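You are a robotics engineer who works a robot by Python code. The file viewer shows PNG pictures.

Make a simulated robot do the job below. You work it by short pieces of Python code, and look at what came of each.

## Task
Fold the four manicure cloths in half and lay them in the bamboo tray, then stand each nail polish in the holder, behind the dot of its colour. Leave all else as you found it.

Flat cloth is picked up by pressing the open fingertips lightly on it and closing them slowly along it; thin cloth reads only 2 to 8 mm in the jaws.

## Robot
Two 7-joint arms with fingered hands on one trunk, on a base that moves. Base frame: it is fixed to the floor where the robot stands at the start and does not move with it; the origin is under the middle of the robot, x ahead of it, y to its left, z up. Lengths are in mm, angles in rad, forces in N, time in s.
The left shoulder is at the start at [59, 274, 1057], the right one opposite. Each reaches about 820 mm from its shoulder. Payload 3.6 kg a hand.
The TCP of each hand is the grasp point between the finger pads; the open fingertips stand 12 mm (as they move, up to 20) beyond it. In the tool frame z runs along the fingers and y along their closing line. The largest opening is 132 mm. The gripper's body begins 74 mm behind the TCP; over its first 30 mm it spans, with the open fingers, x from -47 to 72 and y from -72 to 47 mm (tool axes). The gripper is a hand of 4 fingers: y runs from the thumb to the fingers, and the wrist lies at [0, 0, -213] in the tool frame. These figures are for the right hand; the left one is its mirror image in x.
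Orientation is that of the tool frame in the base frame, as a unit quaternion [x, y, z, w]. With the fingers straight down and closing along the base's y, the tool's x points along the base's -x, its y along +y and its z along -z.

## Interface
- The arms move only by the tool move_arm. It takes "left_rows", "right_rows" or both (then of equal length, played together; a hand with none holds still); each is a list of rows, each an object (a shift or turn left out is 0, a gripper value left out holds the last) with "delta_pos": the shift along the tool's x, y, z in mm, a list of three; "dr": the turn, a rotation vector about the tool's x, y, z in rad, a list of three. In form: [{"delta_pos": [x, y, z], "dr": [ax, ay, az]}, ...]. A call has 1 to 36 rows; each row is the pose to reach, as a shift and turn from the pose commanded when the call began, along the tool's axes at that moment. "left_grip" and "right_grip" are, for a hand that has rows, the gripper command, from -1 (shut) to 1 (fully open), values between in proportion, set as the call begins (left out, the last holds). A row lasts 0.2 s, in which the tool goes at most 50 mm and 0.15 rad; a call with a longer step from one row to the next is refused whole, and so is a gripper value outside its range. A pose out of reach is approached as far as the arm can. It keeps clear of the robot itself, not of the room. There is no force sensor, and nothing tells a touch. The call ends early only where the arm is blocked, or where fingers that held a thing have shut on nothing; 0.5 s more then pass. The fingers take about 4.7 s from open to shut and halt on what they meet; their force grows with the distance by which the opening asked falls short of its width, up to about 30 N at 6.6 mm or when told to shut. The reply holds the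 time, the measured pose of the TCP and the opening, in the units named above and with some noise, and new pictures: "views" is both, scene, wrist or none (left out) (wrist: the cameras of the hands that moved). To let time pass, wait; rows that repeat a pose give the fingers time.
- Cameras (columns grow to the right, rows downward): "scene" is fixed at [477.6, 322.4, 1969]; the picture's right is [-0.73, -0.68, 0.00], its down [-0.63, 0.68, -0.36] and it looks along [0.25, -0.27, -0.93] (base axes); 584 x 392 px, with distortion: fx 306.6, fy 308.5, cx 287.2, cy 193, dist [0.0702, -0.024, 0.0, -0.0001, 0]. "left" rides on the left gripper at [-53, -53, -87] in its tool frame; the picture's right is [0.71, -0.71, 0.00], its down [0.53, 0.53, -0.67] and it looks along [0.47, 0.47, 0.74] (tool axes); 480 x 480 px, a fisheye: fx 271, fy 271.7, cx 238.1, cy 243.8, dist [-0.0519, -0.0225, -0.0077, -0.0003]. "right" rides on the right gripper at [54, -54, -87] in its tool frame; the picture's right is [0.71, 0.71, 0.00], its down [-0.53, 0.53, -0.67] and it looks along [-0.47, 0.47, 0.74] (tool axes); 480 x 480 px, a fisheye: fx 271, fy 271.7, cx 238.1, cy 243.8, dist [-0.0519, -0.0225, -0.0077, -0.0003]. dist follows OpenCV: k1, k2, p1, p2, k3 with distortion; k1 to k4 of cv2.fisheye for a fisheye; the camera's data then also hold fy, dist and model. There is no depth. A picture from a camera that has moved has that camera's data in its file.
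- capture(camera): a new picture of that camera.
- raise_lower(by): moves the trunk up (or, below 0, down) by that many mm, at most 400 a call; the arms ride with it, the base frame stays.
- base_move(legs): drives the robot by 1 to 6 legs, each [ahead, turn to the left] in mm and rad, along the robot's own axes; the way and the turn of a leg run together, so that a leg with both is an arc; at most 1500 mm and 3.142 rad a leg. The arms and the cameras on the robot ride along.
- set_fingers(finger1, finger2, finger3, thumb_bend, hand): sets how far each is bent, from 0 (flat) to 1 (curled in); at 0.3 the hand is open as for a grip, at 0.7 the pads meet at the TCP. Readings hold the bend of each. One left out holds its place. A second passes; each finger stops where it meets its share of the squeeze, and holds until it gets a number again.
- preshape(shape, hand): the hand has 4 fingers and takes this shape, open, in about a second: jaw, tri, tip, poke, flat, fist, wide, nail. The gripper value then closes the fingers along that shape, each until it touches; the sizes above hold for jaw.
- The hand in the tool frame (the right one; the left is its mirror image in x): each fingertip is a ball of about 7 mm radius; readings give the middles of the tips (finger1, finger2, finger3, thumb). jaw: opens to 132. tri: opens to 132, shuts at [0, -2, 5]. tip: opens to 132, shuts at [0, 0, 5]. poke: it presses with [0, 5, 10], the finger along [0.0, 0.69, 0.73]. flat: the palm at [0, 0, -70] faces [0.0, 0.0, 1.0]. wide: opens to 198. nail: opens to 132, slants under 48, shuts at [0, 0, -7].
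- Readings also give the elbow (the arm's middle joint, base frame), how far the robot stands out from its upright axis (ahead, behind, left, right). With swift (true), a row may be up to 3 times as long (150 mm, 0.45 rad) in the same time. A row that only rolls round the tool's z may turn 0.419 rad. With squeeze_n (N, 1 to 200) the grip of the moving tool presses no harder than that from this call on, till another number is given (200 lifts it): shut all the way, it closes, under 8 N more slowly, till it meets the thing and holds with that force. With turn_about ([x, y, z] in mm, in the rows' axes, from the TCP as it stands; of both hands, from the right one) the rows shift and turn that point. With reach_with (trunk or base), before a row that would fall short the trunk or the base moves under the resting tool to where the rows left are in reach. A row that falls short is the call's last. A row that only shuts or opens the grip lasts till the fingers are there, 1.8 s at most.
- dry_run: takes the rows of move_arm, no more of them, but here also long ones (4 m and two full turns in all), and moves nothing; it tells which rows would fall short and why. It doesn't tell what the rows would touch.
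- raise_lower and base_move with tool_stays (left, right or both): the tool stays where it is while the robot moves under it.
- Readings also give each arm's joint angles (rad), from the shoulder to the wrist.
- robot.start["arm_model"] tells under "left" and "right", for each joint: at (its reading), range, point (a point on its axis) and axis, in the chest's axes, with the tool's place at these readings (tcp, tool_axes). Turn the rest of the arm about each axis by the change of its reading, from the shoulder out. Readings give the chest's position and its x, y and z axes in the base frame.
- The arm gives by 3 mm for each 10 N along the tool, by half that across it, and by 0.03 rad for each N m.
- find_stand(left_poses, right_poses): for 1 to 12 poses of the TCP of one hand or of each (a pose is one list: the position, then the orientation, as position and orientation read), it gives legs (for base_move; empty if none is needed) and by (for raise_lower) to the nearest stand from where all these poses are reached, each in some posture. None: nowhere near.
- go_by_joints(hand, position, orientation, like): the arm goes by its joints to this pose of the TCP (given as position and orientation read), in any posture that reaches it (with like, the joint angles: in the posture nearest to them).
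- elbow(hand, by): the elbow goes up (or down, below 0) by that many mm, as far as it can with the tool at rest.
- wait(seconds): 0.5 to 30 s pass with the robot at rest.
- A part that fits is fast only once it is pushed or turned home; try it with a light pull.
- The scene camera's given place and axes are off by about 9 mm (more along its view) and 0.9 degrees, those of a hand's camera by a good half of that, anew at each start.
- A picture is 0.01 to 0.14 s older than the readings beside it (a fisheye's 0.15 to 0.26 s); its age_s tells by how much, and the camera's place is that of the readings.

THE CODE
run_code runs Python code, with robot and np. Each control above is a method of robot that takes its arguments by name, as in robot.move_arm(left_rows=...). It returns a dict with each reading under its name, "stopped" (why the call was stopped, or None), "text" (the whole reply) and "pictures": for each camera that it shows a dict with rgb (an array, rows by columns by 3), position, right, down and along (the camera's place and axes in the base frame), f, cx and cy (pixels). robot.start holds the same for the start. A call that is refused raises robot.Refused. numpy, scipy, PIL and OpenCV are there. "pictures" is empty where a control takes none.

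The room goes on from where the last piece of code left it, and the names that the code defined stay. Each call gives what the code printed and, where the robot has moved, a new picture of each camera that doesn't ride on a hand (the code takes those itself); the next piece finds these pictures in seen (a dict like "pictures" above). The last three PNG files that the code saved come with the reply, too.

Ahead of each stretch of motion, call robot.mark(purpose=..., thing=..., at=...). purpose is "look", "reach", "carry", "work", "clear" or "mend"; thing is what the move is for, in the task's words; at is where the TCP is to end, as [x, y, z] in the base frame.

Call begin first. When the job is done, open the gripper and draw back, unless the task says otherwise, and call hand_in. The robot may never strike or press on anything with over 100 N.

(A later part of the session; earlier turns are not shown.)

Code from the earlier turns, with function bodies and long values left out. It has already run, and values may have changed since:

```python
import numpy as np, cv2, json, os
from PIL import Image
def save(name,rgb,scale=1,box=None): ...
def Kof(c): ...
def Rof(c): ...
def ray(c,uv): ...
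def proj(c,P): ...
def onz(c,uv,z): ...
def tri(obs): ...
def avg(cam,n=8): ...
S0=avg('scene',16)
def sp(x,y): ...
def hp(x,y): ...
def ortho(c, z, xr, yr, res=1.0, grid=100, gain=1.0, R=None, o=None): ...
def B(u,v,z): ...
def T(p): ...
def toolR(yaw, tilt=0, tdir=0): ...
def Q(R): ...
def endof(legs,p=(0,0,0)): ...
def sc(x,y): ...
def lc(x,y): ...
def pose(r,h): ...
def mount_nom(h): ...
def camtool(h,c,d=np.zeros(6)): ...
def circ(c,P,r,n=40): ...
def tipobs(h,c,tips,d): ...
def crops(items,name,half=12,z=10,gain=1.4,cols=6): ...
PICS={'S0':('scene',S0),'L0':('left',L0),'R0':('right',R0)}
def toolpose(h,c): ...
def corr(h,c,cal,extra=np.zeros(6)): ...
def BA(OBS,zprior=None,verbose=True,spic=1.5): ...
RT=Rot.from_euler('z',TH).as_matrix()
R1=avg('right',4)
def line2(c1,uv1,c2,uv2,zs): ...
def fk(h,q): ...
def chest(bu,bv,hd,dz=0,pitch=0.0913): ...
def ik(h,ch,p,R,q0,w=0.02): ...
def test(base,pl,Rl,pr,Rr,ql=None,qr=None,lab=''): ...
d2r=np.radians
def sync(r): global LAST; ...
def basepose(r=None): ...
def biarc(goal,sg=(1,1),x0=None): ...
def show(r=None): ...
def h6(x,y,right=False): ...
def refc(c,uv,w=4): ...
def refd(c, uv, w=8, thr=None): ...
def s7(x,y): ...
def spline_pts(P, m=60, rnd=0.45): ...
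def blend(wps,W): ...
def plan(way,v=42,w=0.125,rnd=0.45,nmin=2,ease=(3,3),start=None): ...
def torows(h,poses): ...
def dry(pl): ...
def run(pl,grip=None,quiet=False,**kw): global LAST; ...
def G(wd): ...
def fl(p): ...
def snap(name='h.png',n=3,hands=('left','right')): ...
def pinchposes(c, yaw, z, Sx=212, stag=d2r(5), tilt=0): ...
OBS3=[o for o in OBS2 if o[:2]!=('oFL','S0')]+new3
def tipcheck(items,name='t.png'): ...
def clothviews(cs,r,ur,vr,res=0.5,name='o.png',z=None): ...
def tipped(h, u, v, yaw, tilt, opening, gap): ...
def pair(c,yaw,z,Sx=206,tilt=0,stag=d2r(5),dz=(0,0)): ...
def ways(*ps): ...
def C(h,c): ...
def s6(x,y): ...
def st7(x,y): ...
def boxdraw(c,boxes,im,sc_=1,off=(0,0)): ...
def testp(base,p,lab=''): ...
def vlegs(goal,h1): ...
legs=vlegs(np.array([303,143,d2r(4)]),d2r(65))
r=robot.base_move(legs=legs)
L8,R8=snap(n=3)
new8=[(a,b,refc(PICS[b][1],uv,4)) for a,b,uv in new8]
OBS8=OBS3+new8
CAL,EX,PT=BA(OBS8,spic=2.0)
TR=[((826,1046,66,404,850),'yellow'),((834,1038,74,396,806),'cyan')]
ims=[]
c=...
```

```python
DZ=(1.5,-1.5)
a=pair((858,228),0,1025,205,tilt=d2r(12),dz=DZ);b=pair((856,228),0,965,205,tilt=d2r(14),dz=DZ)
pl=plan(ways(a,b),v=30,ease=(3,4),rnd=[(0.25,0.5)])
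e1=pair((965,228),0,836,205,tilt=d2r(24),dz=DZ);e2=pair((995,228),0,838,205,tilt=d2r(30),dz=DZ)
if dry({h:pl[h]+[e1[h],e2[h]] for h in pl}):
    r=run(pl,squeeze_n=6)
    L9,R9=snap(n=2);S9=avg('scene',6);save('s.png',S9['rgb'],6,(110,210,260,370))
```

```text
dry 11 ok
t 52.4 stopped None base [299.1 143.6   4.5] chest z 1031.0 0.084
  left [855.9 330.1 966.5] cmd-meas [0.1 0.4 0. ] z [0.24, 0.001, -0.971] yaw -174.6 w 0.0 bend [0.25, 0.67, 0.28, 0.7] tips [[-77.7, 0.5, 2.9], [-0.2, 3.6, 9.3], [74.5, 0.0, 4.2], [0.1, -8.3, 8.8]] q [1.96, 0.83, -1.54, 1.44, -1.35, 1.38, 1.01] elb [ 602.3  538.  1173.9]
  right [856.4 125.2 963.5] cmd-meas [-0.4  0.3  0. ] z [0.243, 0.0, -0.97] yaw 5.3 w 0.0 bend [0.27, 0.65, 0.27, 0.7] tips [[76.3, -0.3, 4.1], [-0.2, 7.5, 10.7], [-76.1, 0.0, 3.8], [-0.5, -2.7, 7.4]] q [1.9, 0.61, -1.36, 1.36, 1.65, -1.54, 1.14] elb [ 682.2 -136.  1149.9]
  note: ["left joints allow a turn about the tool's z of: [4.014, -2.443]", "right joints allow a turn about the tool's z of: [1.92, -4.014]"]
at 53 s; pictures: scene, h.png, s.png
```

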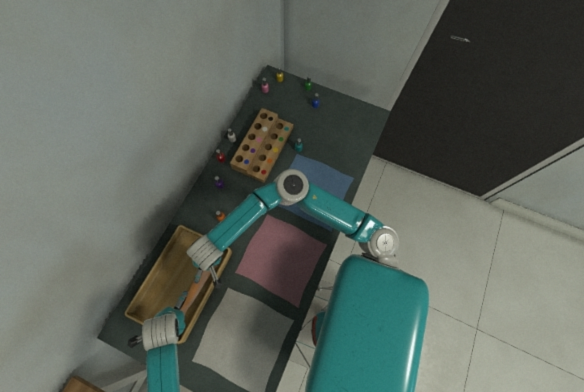

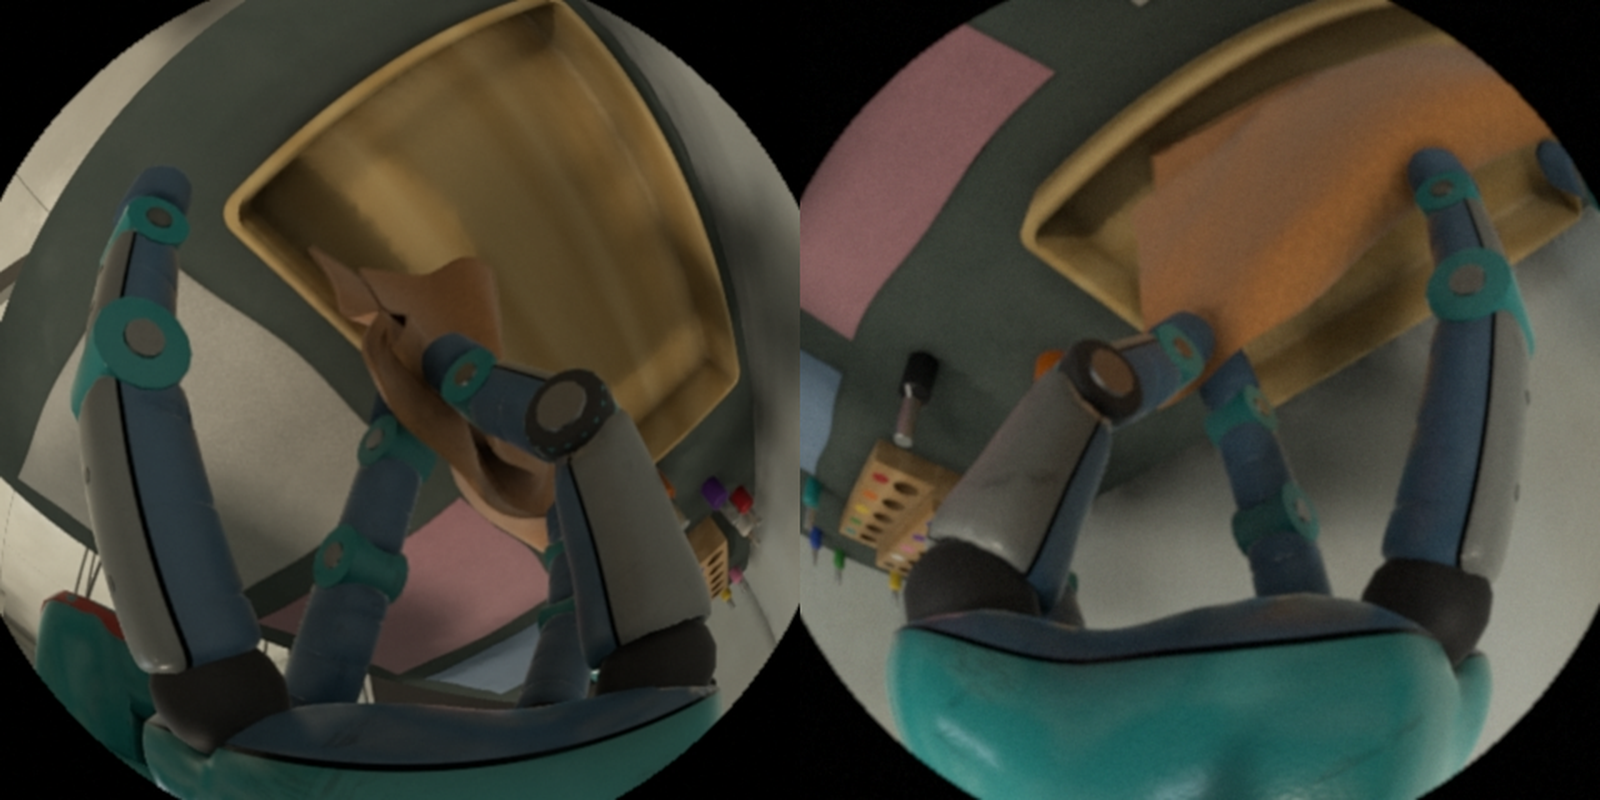

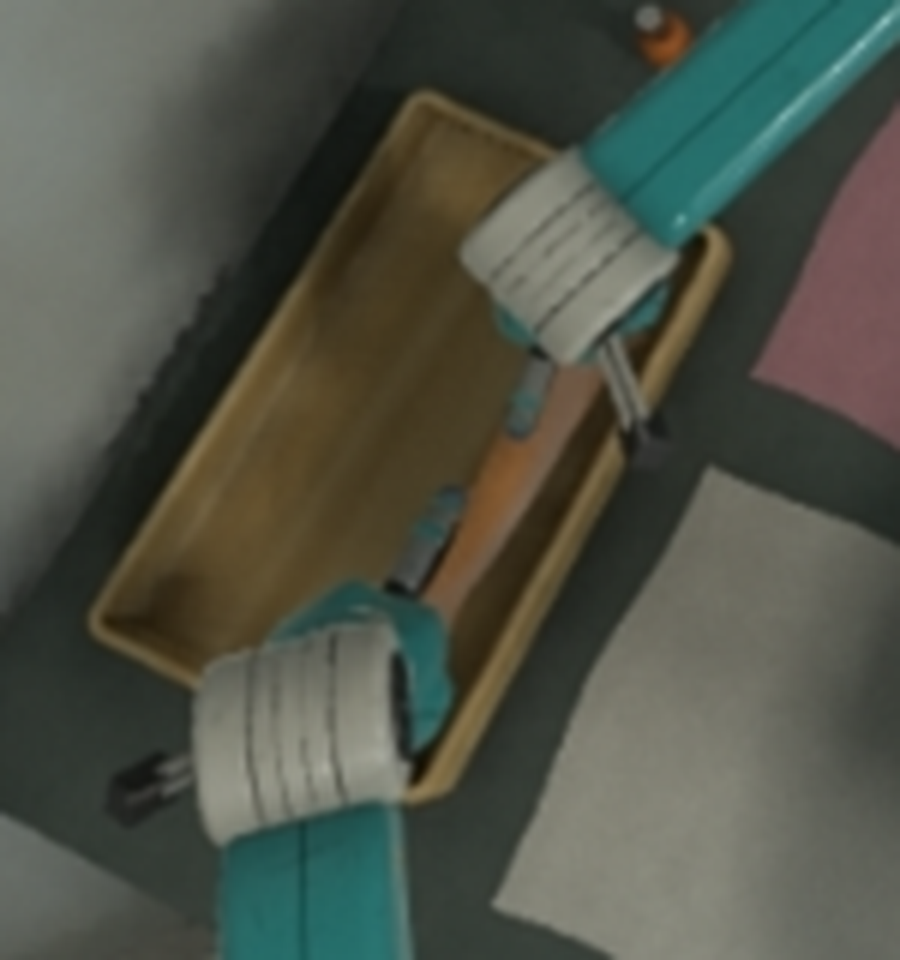

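```python
a=pair((858,228),0,954,205,tilt=d2r(14),dz=DZ);b=pair((876,228),0,944,205,tilt=d2r(15),dz=DZ);c=pair((866,228),0,920,205,tilt=d2r(15),dz=DZ)
pl=plan(ways(a,b,c),v=12,ease=(2,2),rnd=0.3)
r=run(pl)
L9,R9=snap(n=2);S9=avg('scene',6);save('s.png',S9['rgb'],6,(110,210,260,370))
```

```text
t 54.8 stopped None base [299.1 143.6   4.5] chest z 1030.5 0.0843
  left [866.  330.8 921.7] cmd-meas [ 0.  -0.3 -0.2] z [0.255, 0.0, -0.967] yaw -174.7 w 0.0 bend [0.25, 0.67, 0.28, 0.7] tips [[-77.7, 0.5, 2.9], [-0.2, 3.6, 9.3], [74.5, 0.0, 4.2], [0.1, -8.3, 8.8]] q [1.91, 0.81, -1.6, 1.46, -1.41, 1.28, 1.03] elb [ 609.2  537.1 1157. ]
  right [865.9 125.3 918.8] cmd-meas [ 0.1  0.2 -0.3] z [0.262, -0.002, -0.965] yaw 5.4 w 0.0 bend [0.27, 0.65, 0.27, 0.7] tips [[76.3, -0.3, 4.1], [-0.2, 7.5, 10.7], [-76.1, 0.0, 3.8], [-0.5, -2.7, 7.4]] q [1.83, 0.6, -1.4, 1.38, 1.57, -1.47, 1.17] elb [ 688.7 -138.  1124.9]
  note: ["left joints allow a turn about the tool's z of: [4.014, -1.92]", "right joints allow a turn about the tool's z of: [1.745, -4.014]"]
at 55 s; pictures: scene, h.png, s.png
```

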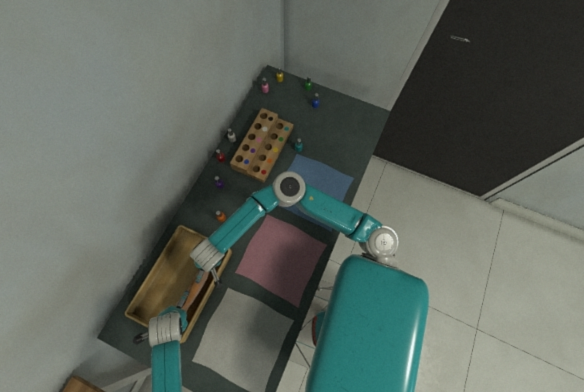

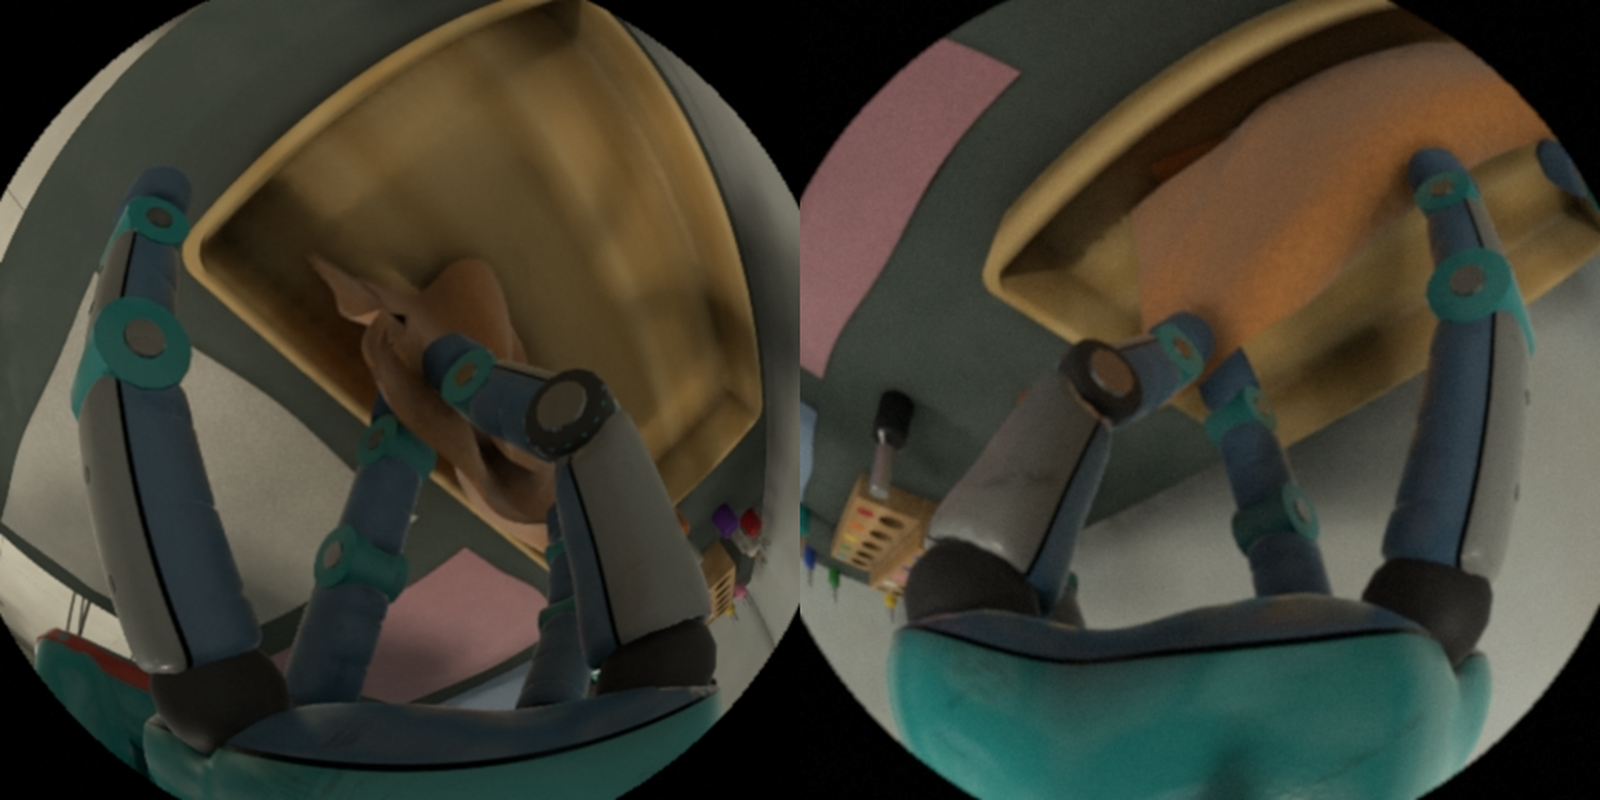

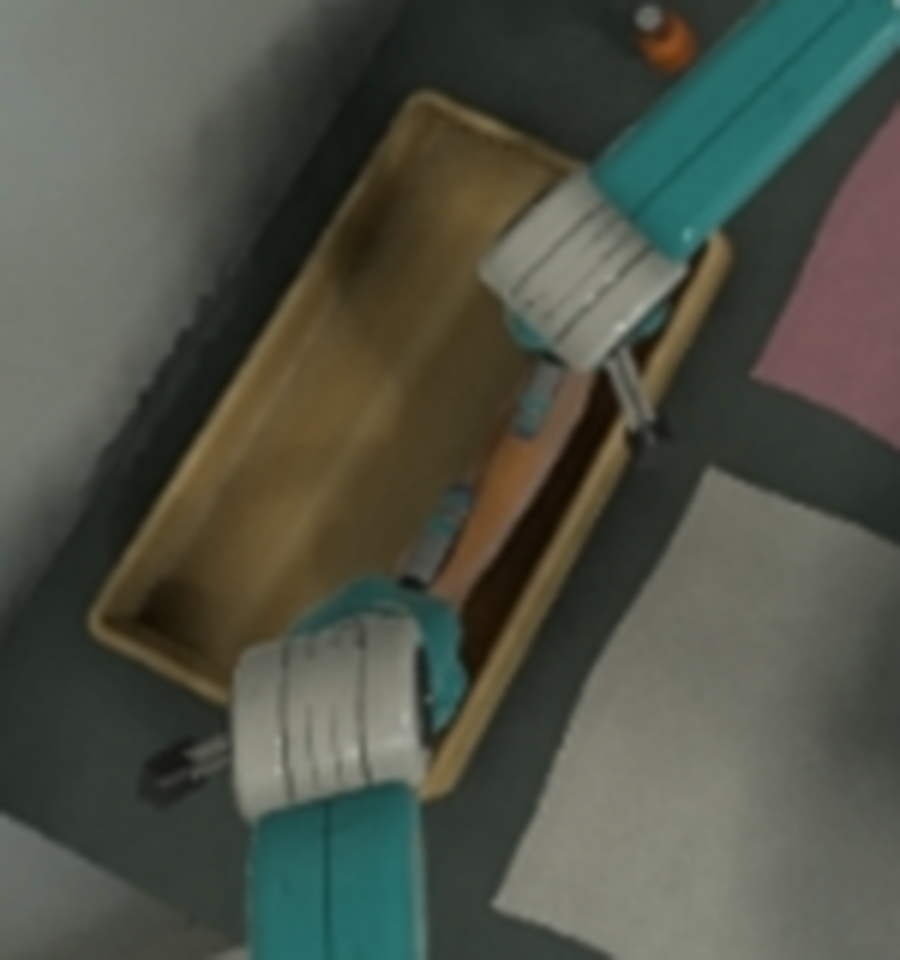

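```python
print([T(p) for p in onz(C('right',R9),[h6(1152,158,1)],809)],[T(p) for p in onz(C('right',R9),[h6(1138,207,1),h6(1270,97,1),h6(1440,42,1)],816)])
print([T(p) for p in onz(C('left',L9),[h6(308,255),h6(470,259),h6(415,293)],812)])
a=Image.fromarray(np.clip((L9['rgb']/255.)**0.6*255,0,255).astype(np.uint8)).crop((160,120,350,330)).resize((855,945),Image.LANCZOS)
b=Image.fromarray(np.clip((R9['rgb']/255.)**0.6*255,0,255).astype(np.uint8)).crop((170,0,450,240)).resize((980,840),Image.LANCZOS)
o=Image.new('RGB',(1835,945));o.paste(a,(0,0));o.paste(b,(855,0));o.save('t.png')
```

```text
[array([856.5, 133.5, 809. ])] [array([867.9, 114.7, 816. ]), array([862.2, 189.3, 816. ]), array([871.4, 287.3, 816. ])]
[array([857.5, 358.9, 812. ]), array([910.8, 305.5, 812. ]), array([880. , 310.6, 812. ])]
at 55 s; pictures: t.png
```

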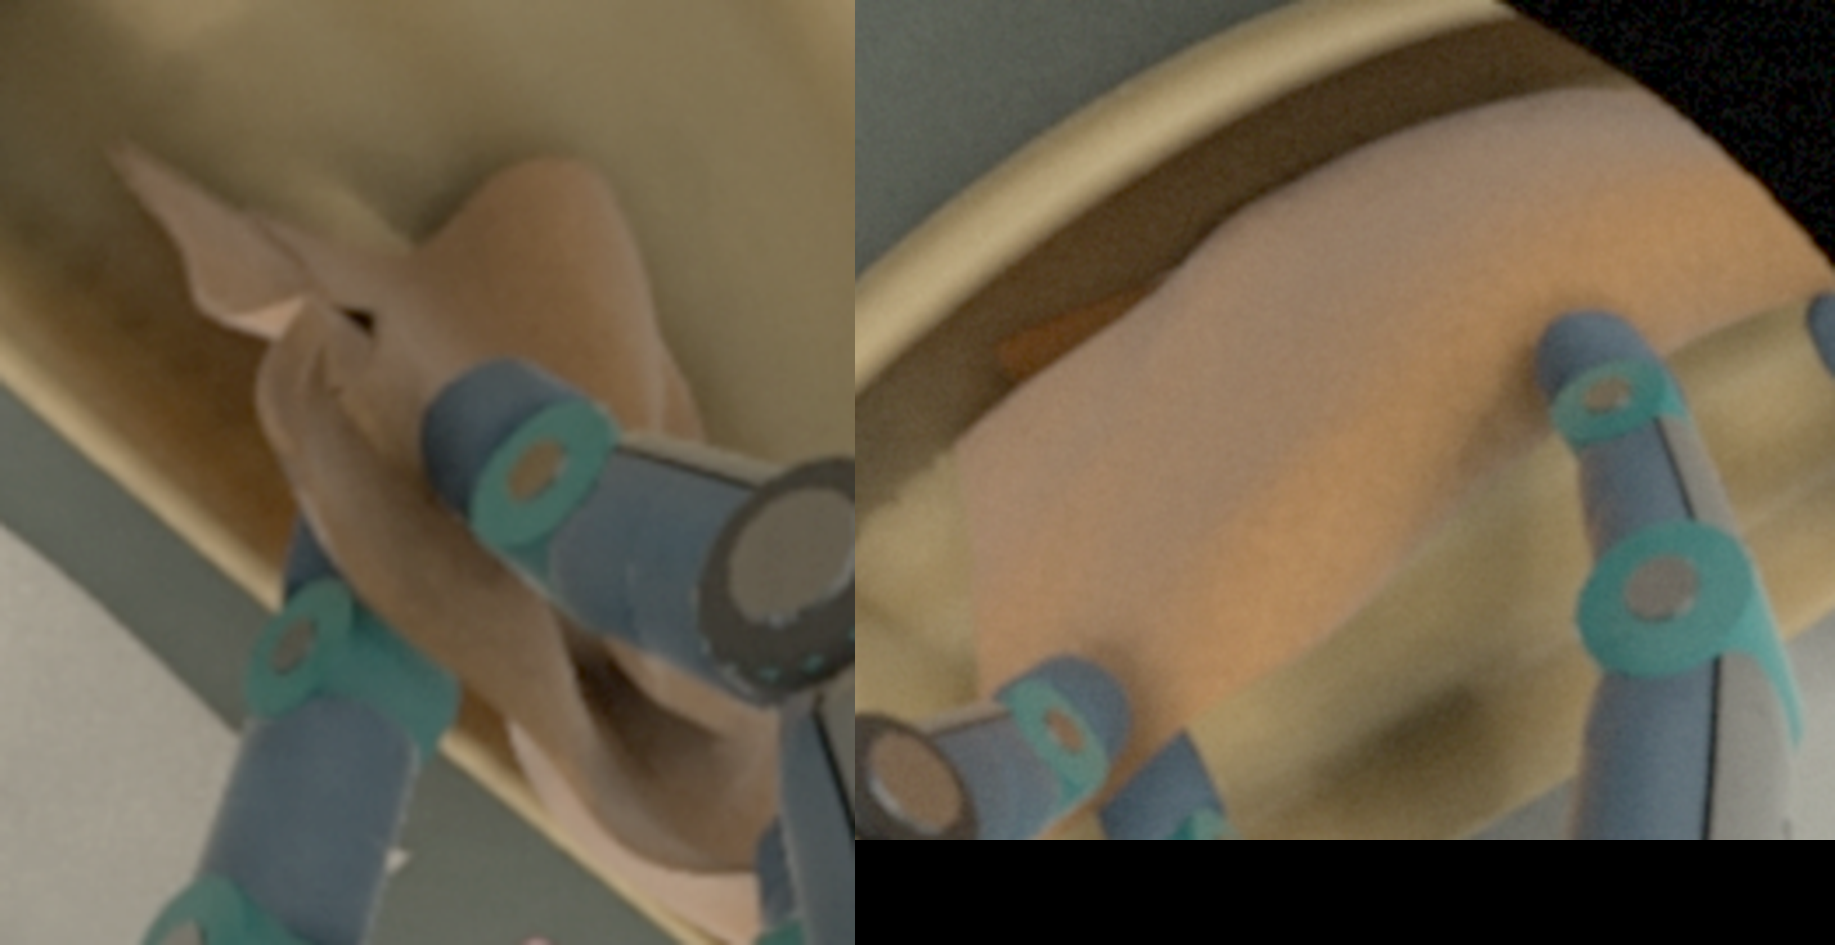

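```python
a=pair((893,229),0,908,207,tilt=d2r(17),dz=DZ);b=pair((942,230),0,872,208,tilt=d2r(22),dz=DZ)
pl=plan(ways(a,b),v=14,ease=(2,2),rnd=0.4)
if dry(pl):
    r=run(pl)
    L9,R9=snap(n=2);S9=avg('scene',6);save('s.png',S9['rgb'],6,(110,210,260,370))
```

```text
dry 8 ok
t 57.1 stopped None base [299.1 143.6   4.5] chest z 1032.3 0.0834
  left [942.2 334.1 873.4] cmd-meas [-0.2 -0.1  0.1] z [0.377, 0.0, -0.926] yaw -174.4 w 0.0 bend [0.25, 0.67, 0.28, 0.7] tips [[-77.7, 0.5, 2.9], [-0.2, 3.6, 9.3], [74.5, 0.0, 4.2], [0.1, -8.3, 8.8]] q [1.8, 0.67, -1.63, 1.19, -1.53, 1.12, 0.93] elb [ 632.7  507.7 1116.2]
  right [942.6 125.3 871. ] cmd-meas [-0.6  0.7 -0.5] z [0.372, -0.005, -0.928] yaw 5.4 w 0.0 bend [0.27, 0.65, 0.27, 0.7] tips [[76.3, -0.3, 4.1], [-0.2, 7.5, 10.7], [-76.1, 0.0, 3.8], [-0.5, -2.7, 7.4]] q [1.76, 0.48, -1.47, 1.1, 1.43, -1.3, 1.03] elb [ 694.2 -109.5 1092.1]
  note: ["left joints allow a turn about the tool's z of: [3.84, -2.094]", "right joints allow a turn about the tool's z of: [1.92, -4.014]"]
at 57 s; pictures: scene, h.png, s.png
```

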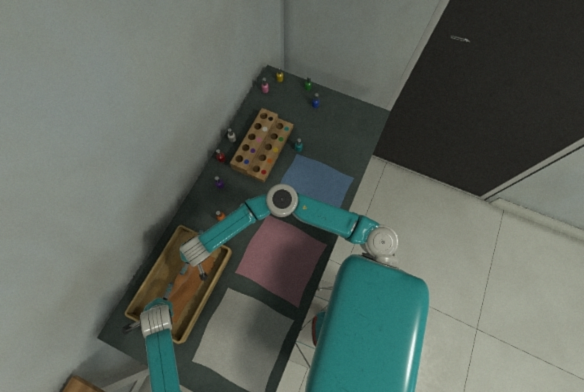

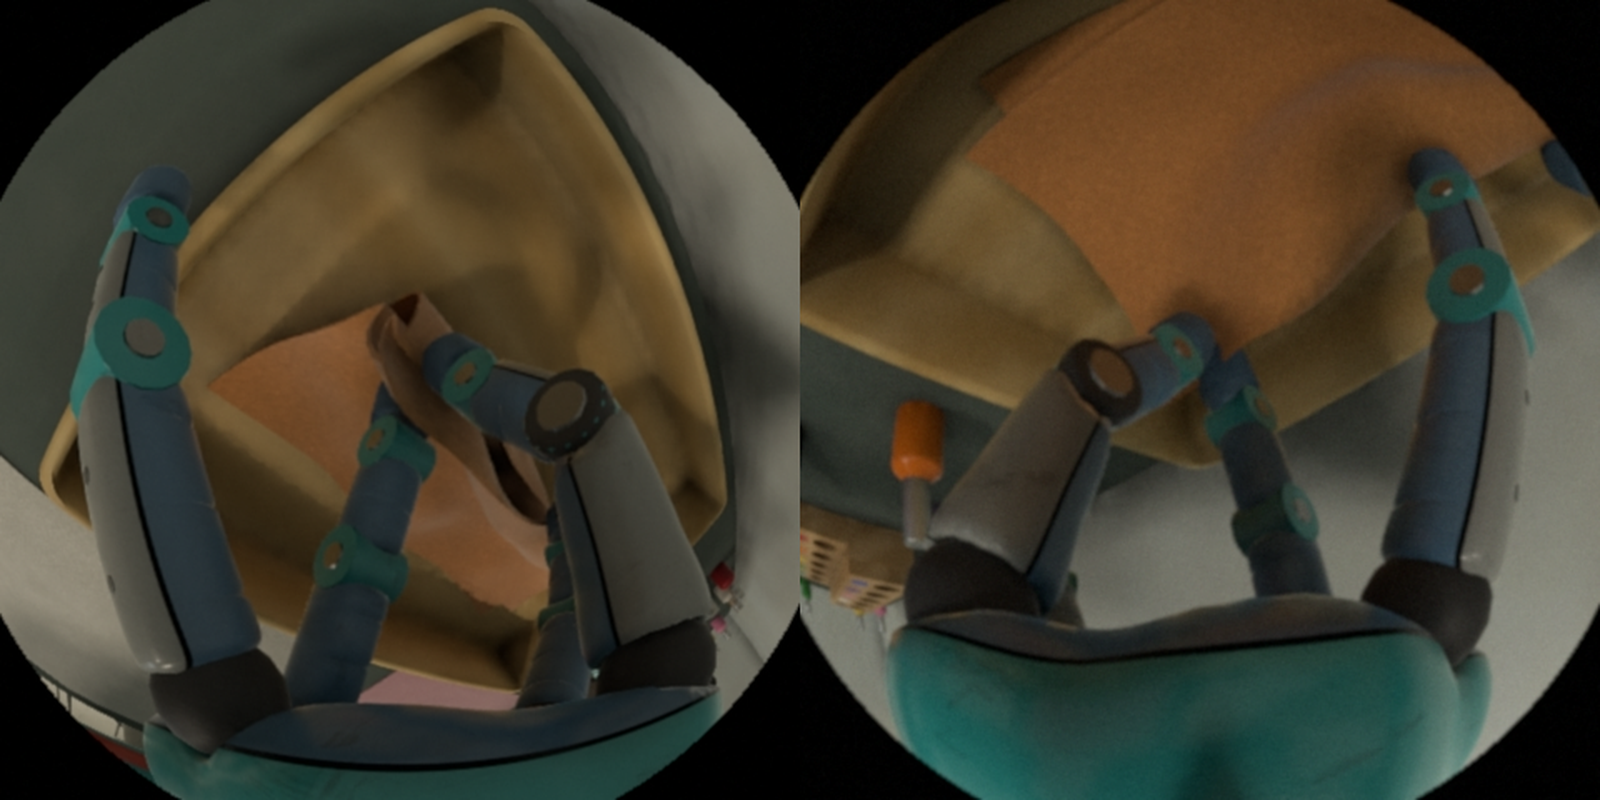

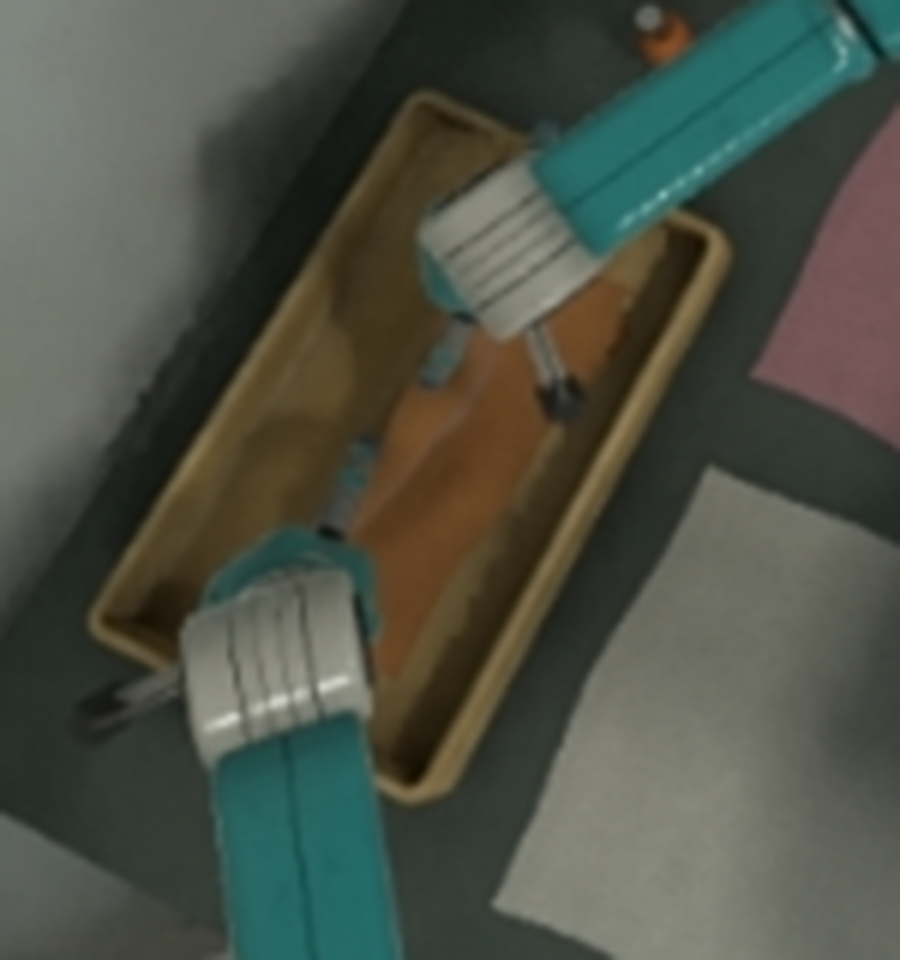

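```python
r=robot.set_fingers(finger1=0.0,hand='left');LAST=r
r=robot.set_fingers(finger3=0.0,hand='right');LAST=r;show(r)
L9,R9=snap(n=2)
```

```text
t 59.7 stopped None base [299.1 143.6   4.5] chest z 1032.3 0.0833
  left [941.8 334.  873.5] cmd-meas [ 0.2 -0.   0. ] z [0.377, 0.0, -0.926] yaw -174.4 w 84.5 bend [0.04, 0.67, 0.28, 0.7] tips [[-96.8, -0.4, -11.4], [-0.2, 3.6, 9.3], [74.5, 0.0, 4.2], [0.1, -8.3, 8.8]] q [1.8, 0.67, -1.63, 1.19, -1.54, 1.12, 0.93] elb [ 632.7  507.7 1116.2]
  right [942.2 125.7 871.1] cmd-meas [-0.2  0.3 -0.6] z [0.372, -0.005, -0.928] yaw 5.4 w 60.8 bend [0.27, 0.65, 0.15, 0.7] tips [[76.3, -0.3, 4.1], [-0.2, 7.5, 10.7], [-86.3, -0.9, -1.5], [-0.5, -2.7, 7.4]] q [1.76, 0.48, -1.47, 1.11, 1.43, -1.3, 1.03] elb [ 694.2 -109.5 1092.1]
at 60 s; pictures: scene, h.png
```

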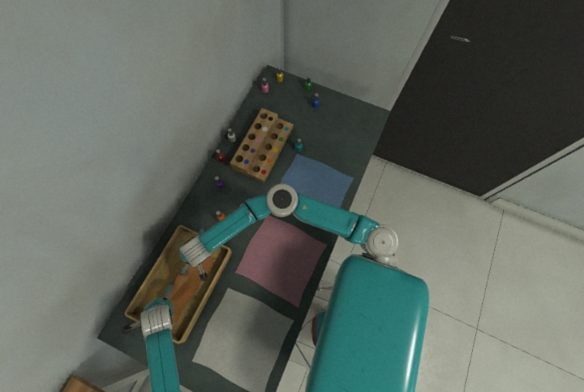

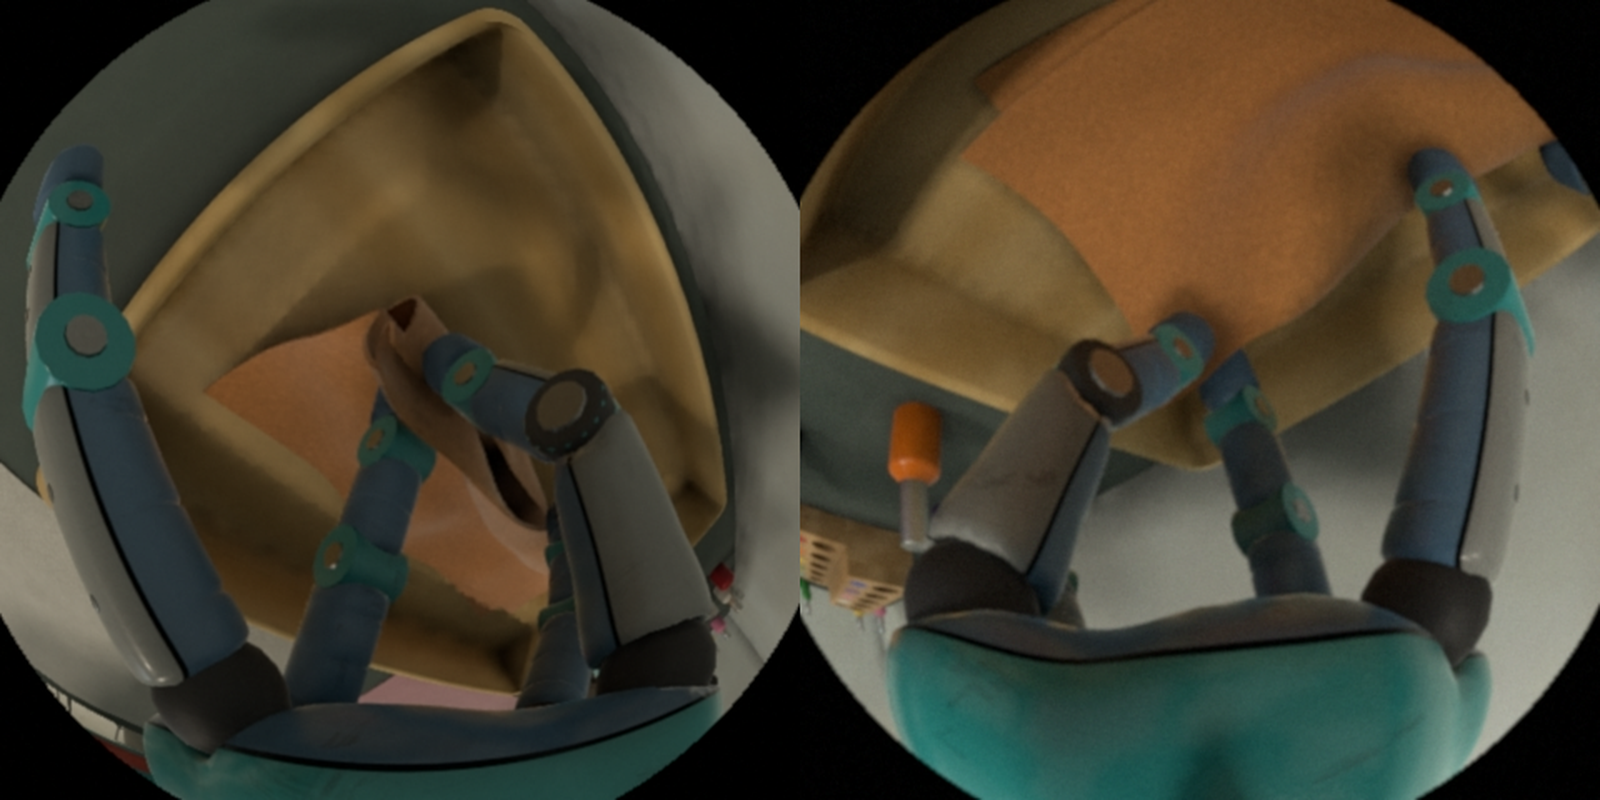

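```python
print([T(p) for p in onz(C('right',R9),[h6(975,72,1),h6(957,160,1)],811)],[T(p) for p in onz(C('left',L9),[h6(203,392)],812)])
a=pair((953,230),0,856,208,tilt=d2r(22),dz=DZ);b=pair((961,230),0,838,208,tilt=d2r(21),dz=DZ)
pl=plan(ways(a,b),v=12,ease=(2,2),rnd=0.4)
if dry(pl):
    r=run(pl)
    L9,R9=snap(n=2);S9=avg('scene',6);save('s.png',S9['rgb'],6,(110,210,260,370))
```

```text
[array([858.2, 135.3, 811. ]), array([873.5, 109.4, 811. ])] [array([886.1, 364.6, 812. ])]
dry 5 ok
t 61.1 stopped None base [299.1 143.6   4.5] chest z 1032.4 0.0833
  left [961.2 334.3 839.4] cmd-meas [-0.2 -0.3  0.1] z [0.362, 0.003, -0.932] yaw -174.5 w 83.8 bend [0.05, 0.67, 0.28, 0.7] tips [[-96.8, -0.1, -9.9], [-0.2, 3.6, 9.3], [74.5, 0.0, 4.2], [0.1, -8.3, 8.8]] q [1.74, 0.58, -1.63, 1.02, -1.53, 1.09, 0.84] elb [ 642.1  487.3 1088.1]
  right [961.2 125.7 837.3] cmd-meas [-0.2  0.3 -0.8] z [0.362, -0.001, -0.932] yaw 5.3 w 60.8 bend [0.27, 0.65, 0.12, 0.7] tips [[76.3, -0.3, 4.1], [-0.2, 7.5, 10.7], [-90.3, 0.0, -3.6], [-0.5, -2.7, 7.4]] q [1.7, 0.4, -1.47, 0.95, 1.42, -1.25, 0.94] elb [ 695.3  -93.  1067. ]
  note: ["left joints allow a turn about the tool's z of: [3.84, -2.094]", "right joints allow a turn about the tool's z of: [2.094, -3.84]"]
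at 61 s; pictures: scene, h.png, s.png
```

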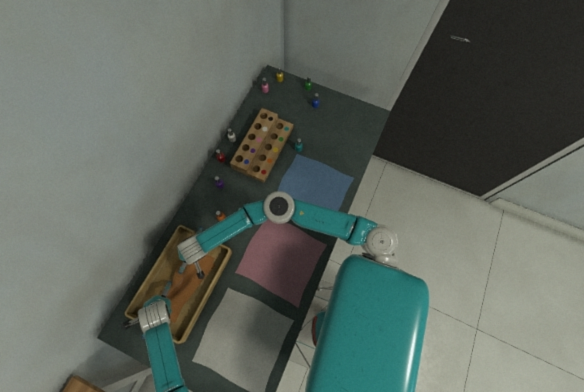

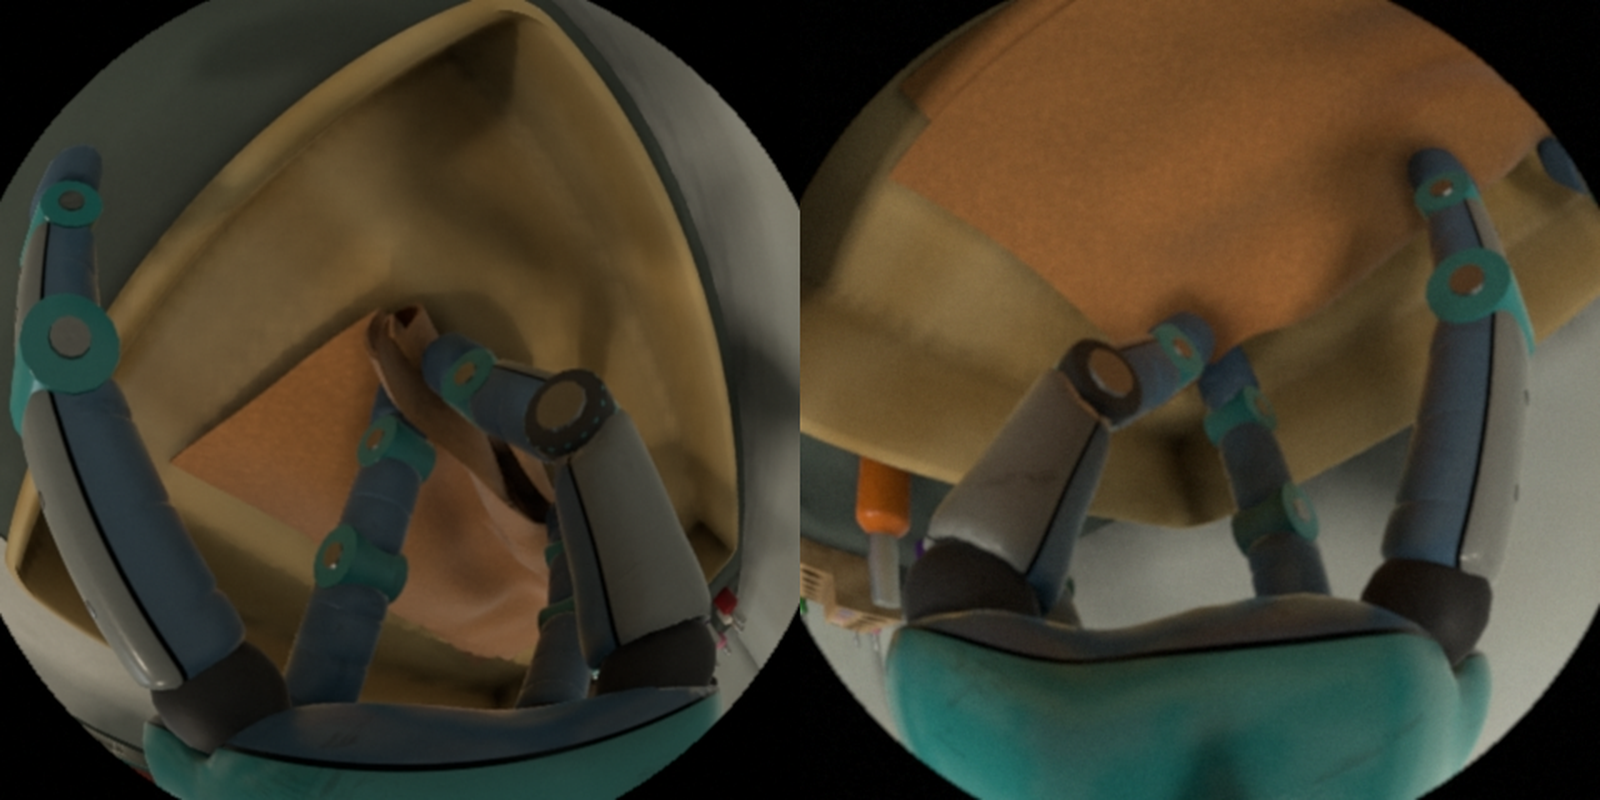

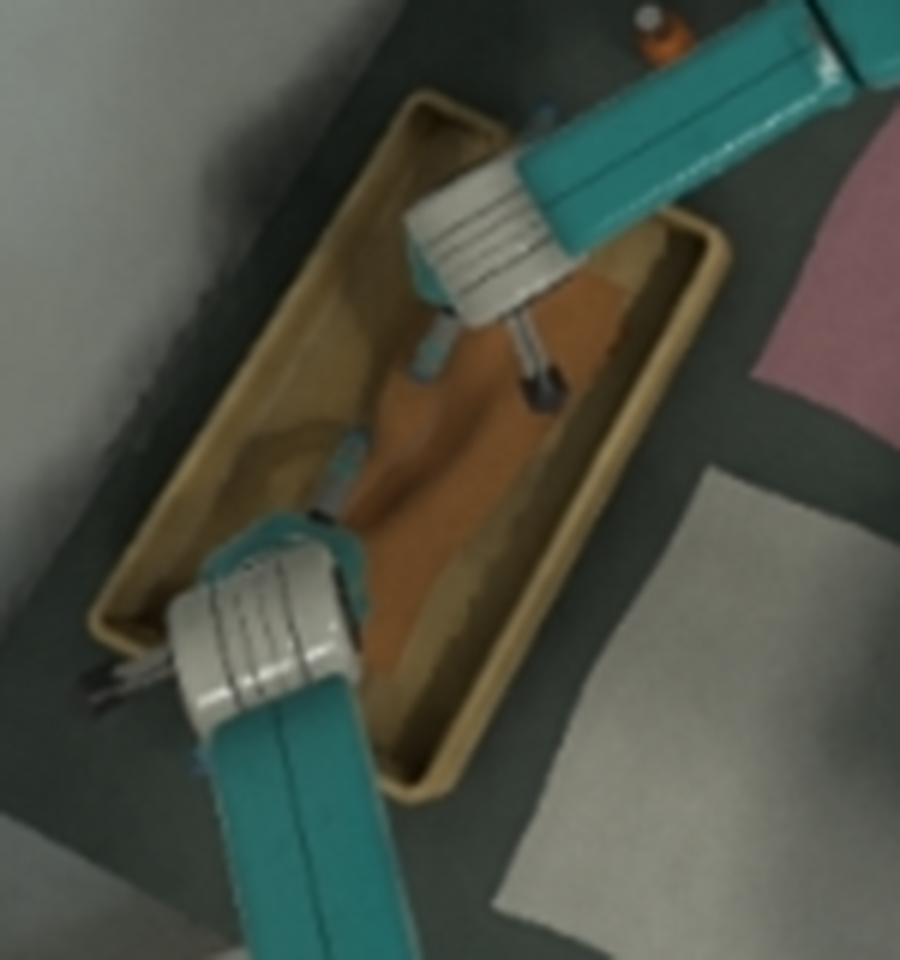

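```python
robot.mark(purpose='clear',thing='orange manicure cloth',at=fl(B(900,230,960)))
seq=[(961,838,21),(961,839,21),(962,841,21),(964,846,22),(970,851,23),(979,855,25),(989,859,27),(998,865,29),(1003,880,30),(995,905,30),(973,930,27),(945,948,22),(918,957,17),(902,960,14)]
ps=[pair((u,230),0,z,208+min(i,4),tilt=d2r(t),dz=DZ) for i,(u,z,t) in enumerate(seq)]
pl=ways(*ps)
if dry(pl):
    r=run(pl,grip=G(26))
    L9,R9=snap(n=2);S9=avg('scene',6);save('s.png',S9['rgb'],6,(110,210,260,370))
```

```text
dry 14 ok
t 65.2 stopped None base [299.1 143.6   4.5] chest z 1031.9 0.0838
  left [902.  336.5 961.6] cmd-meas [-0.  -0.5 -0.1] z [0.242, -0.002, -0.97] yaw -174.4 w 25.6 bend [0.06, 0.62, 0.07, 0.62] tips [[-95.6, -0.4, -9.0], [-0.3, 19.3, 4.8], [94.1, 0.3, -7.6], [0.2, -20.4, 5.4]] q [1.93, 0.73, -1.56, 1.18, -1.34, 1.38, 0.85] elb [ 618.2  511.3 1162. ]
  right [902.4 123.7 959.3] cmd-meas [-0.4  0.3 -0.8] z [0.246, -0.001, -0.969] yaw 5.1 w 26.9 bend [0.05, 0.62, 0.05, 0.62] tips [[97.5, 1.1, -9.9], [-0.3, 19.8, 4.6], [-96.5, -0.3, -9.3], [0.0, -19.9, 5.1]] q [1.89, 0.53, -1.38, 1.11, 1.62, -1.52, 0.98] elb [ 684.8 -113.8 1138.9]
  note: ["left joints allow a turn about the tool's z of: [3.84, -2.443]", "right joints allow a turn about the tool's z of: [2.094, -3.84]"]
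at 65 s; pictures: scene, h.png, s.png
```

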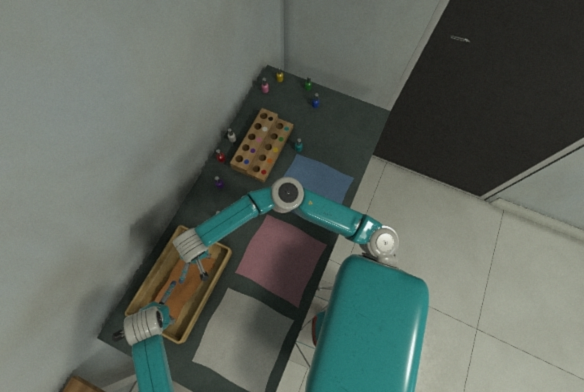

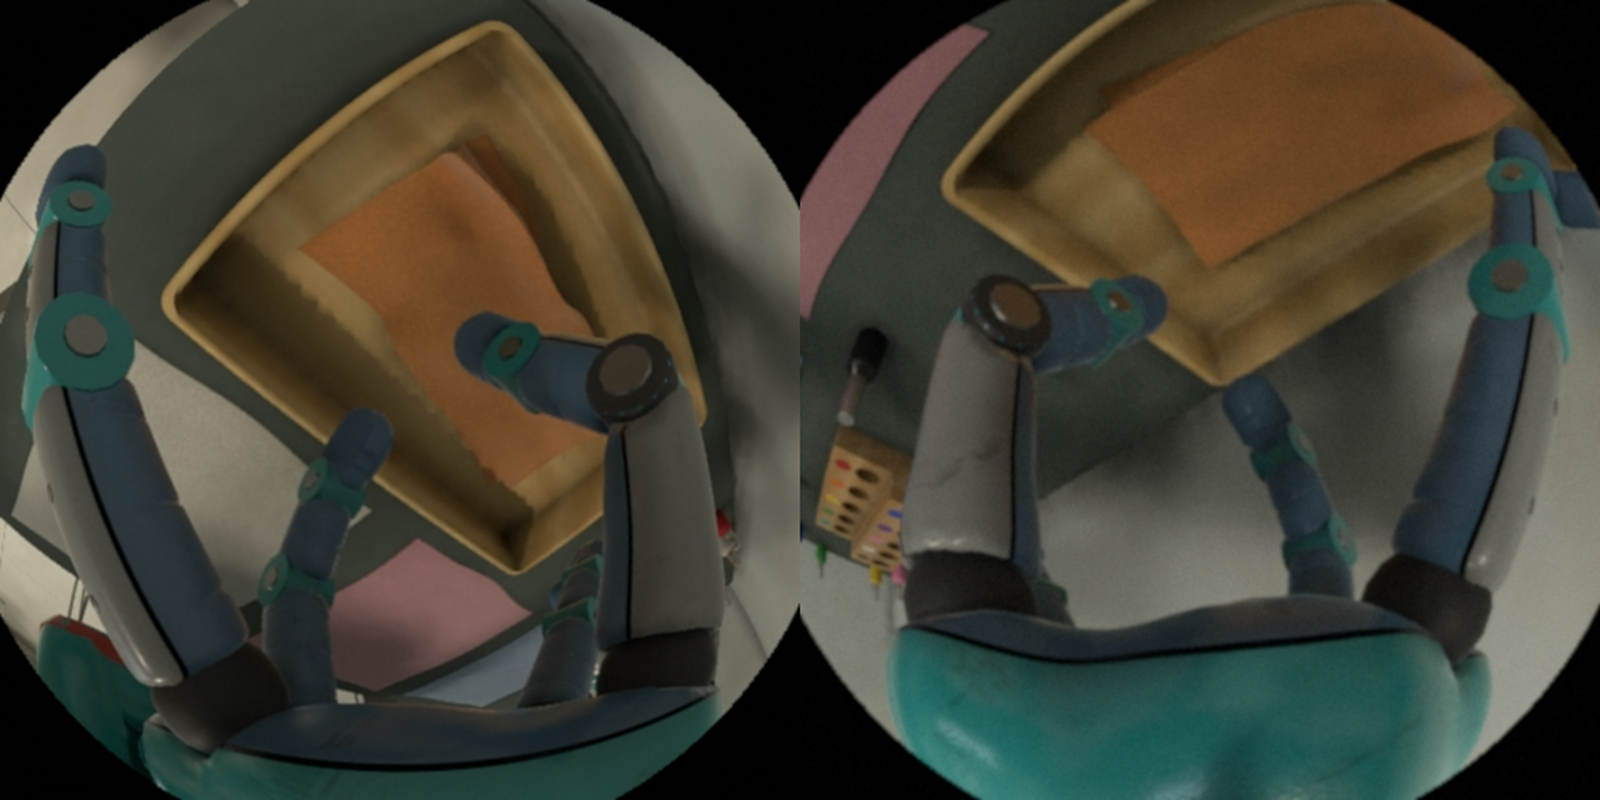

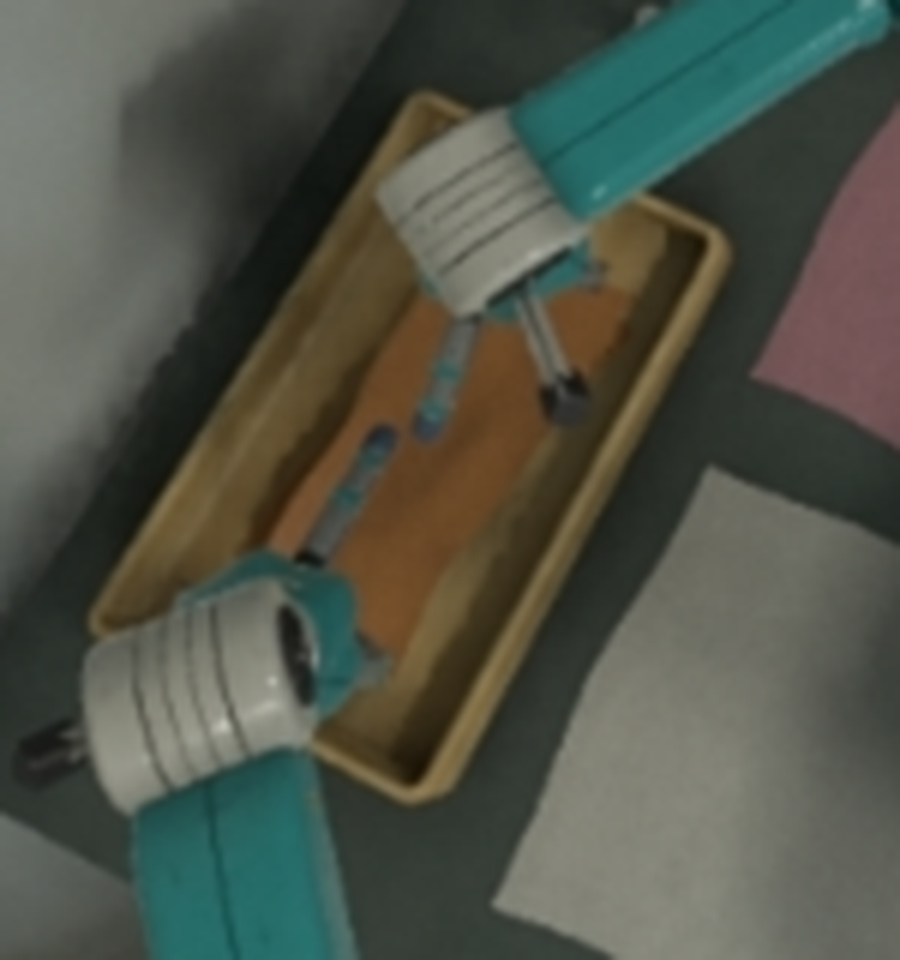

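```python
L9,R9=avg('left',8),avg('right',8)
def trayviews(cs,z=811,name='o.png',gam=0.7):
    ims=[]
    for h,c in cs:
        cc=C(h,c);cc['rgb']=((c['rgb']/255.)**gam*255).astype(np.uint8)
        ims.append(np.array(ortho(cc,z,(820,1060),(55,415),0.4,50,1.0,RT,np.zeros(3))))
    Image.fromarray(np.vstack(ims)).save(name)
trayviews([('left',L9),('right',R9)])
a=Image.fromarray(np.clip((L9['rgb']/255.)**0.6*255,0,255).astype(np.uint8)).crop((170,60,370,300)).resize((900,1080),Image.LANCZOS);a.save('t.png')
```

```text
at 65 s; pictures: o.png, t.png
```

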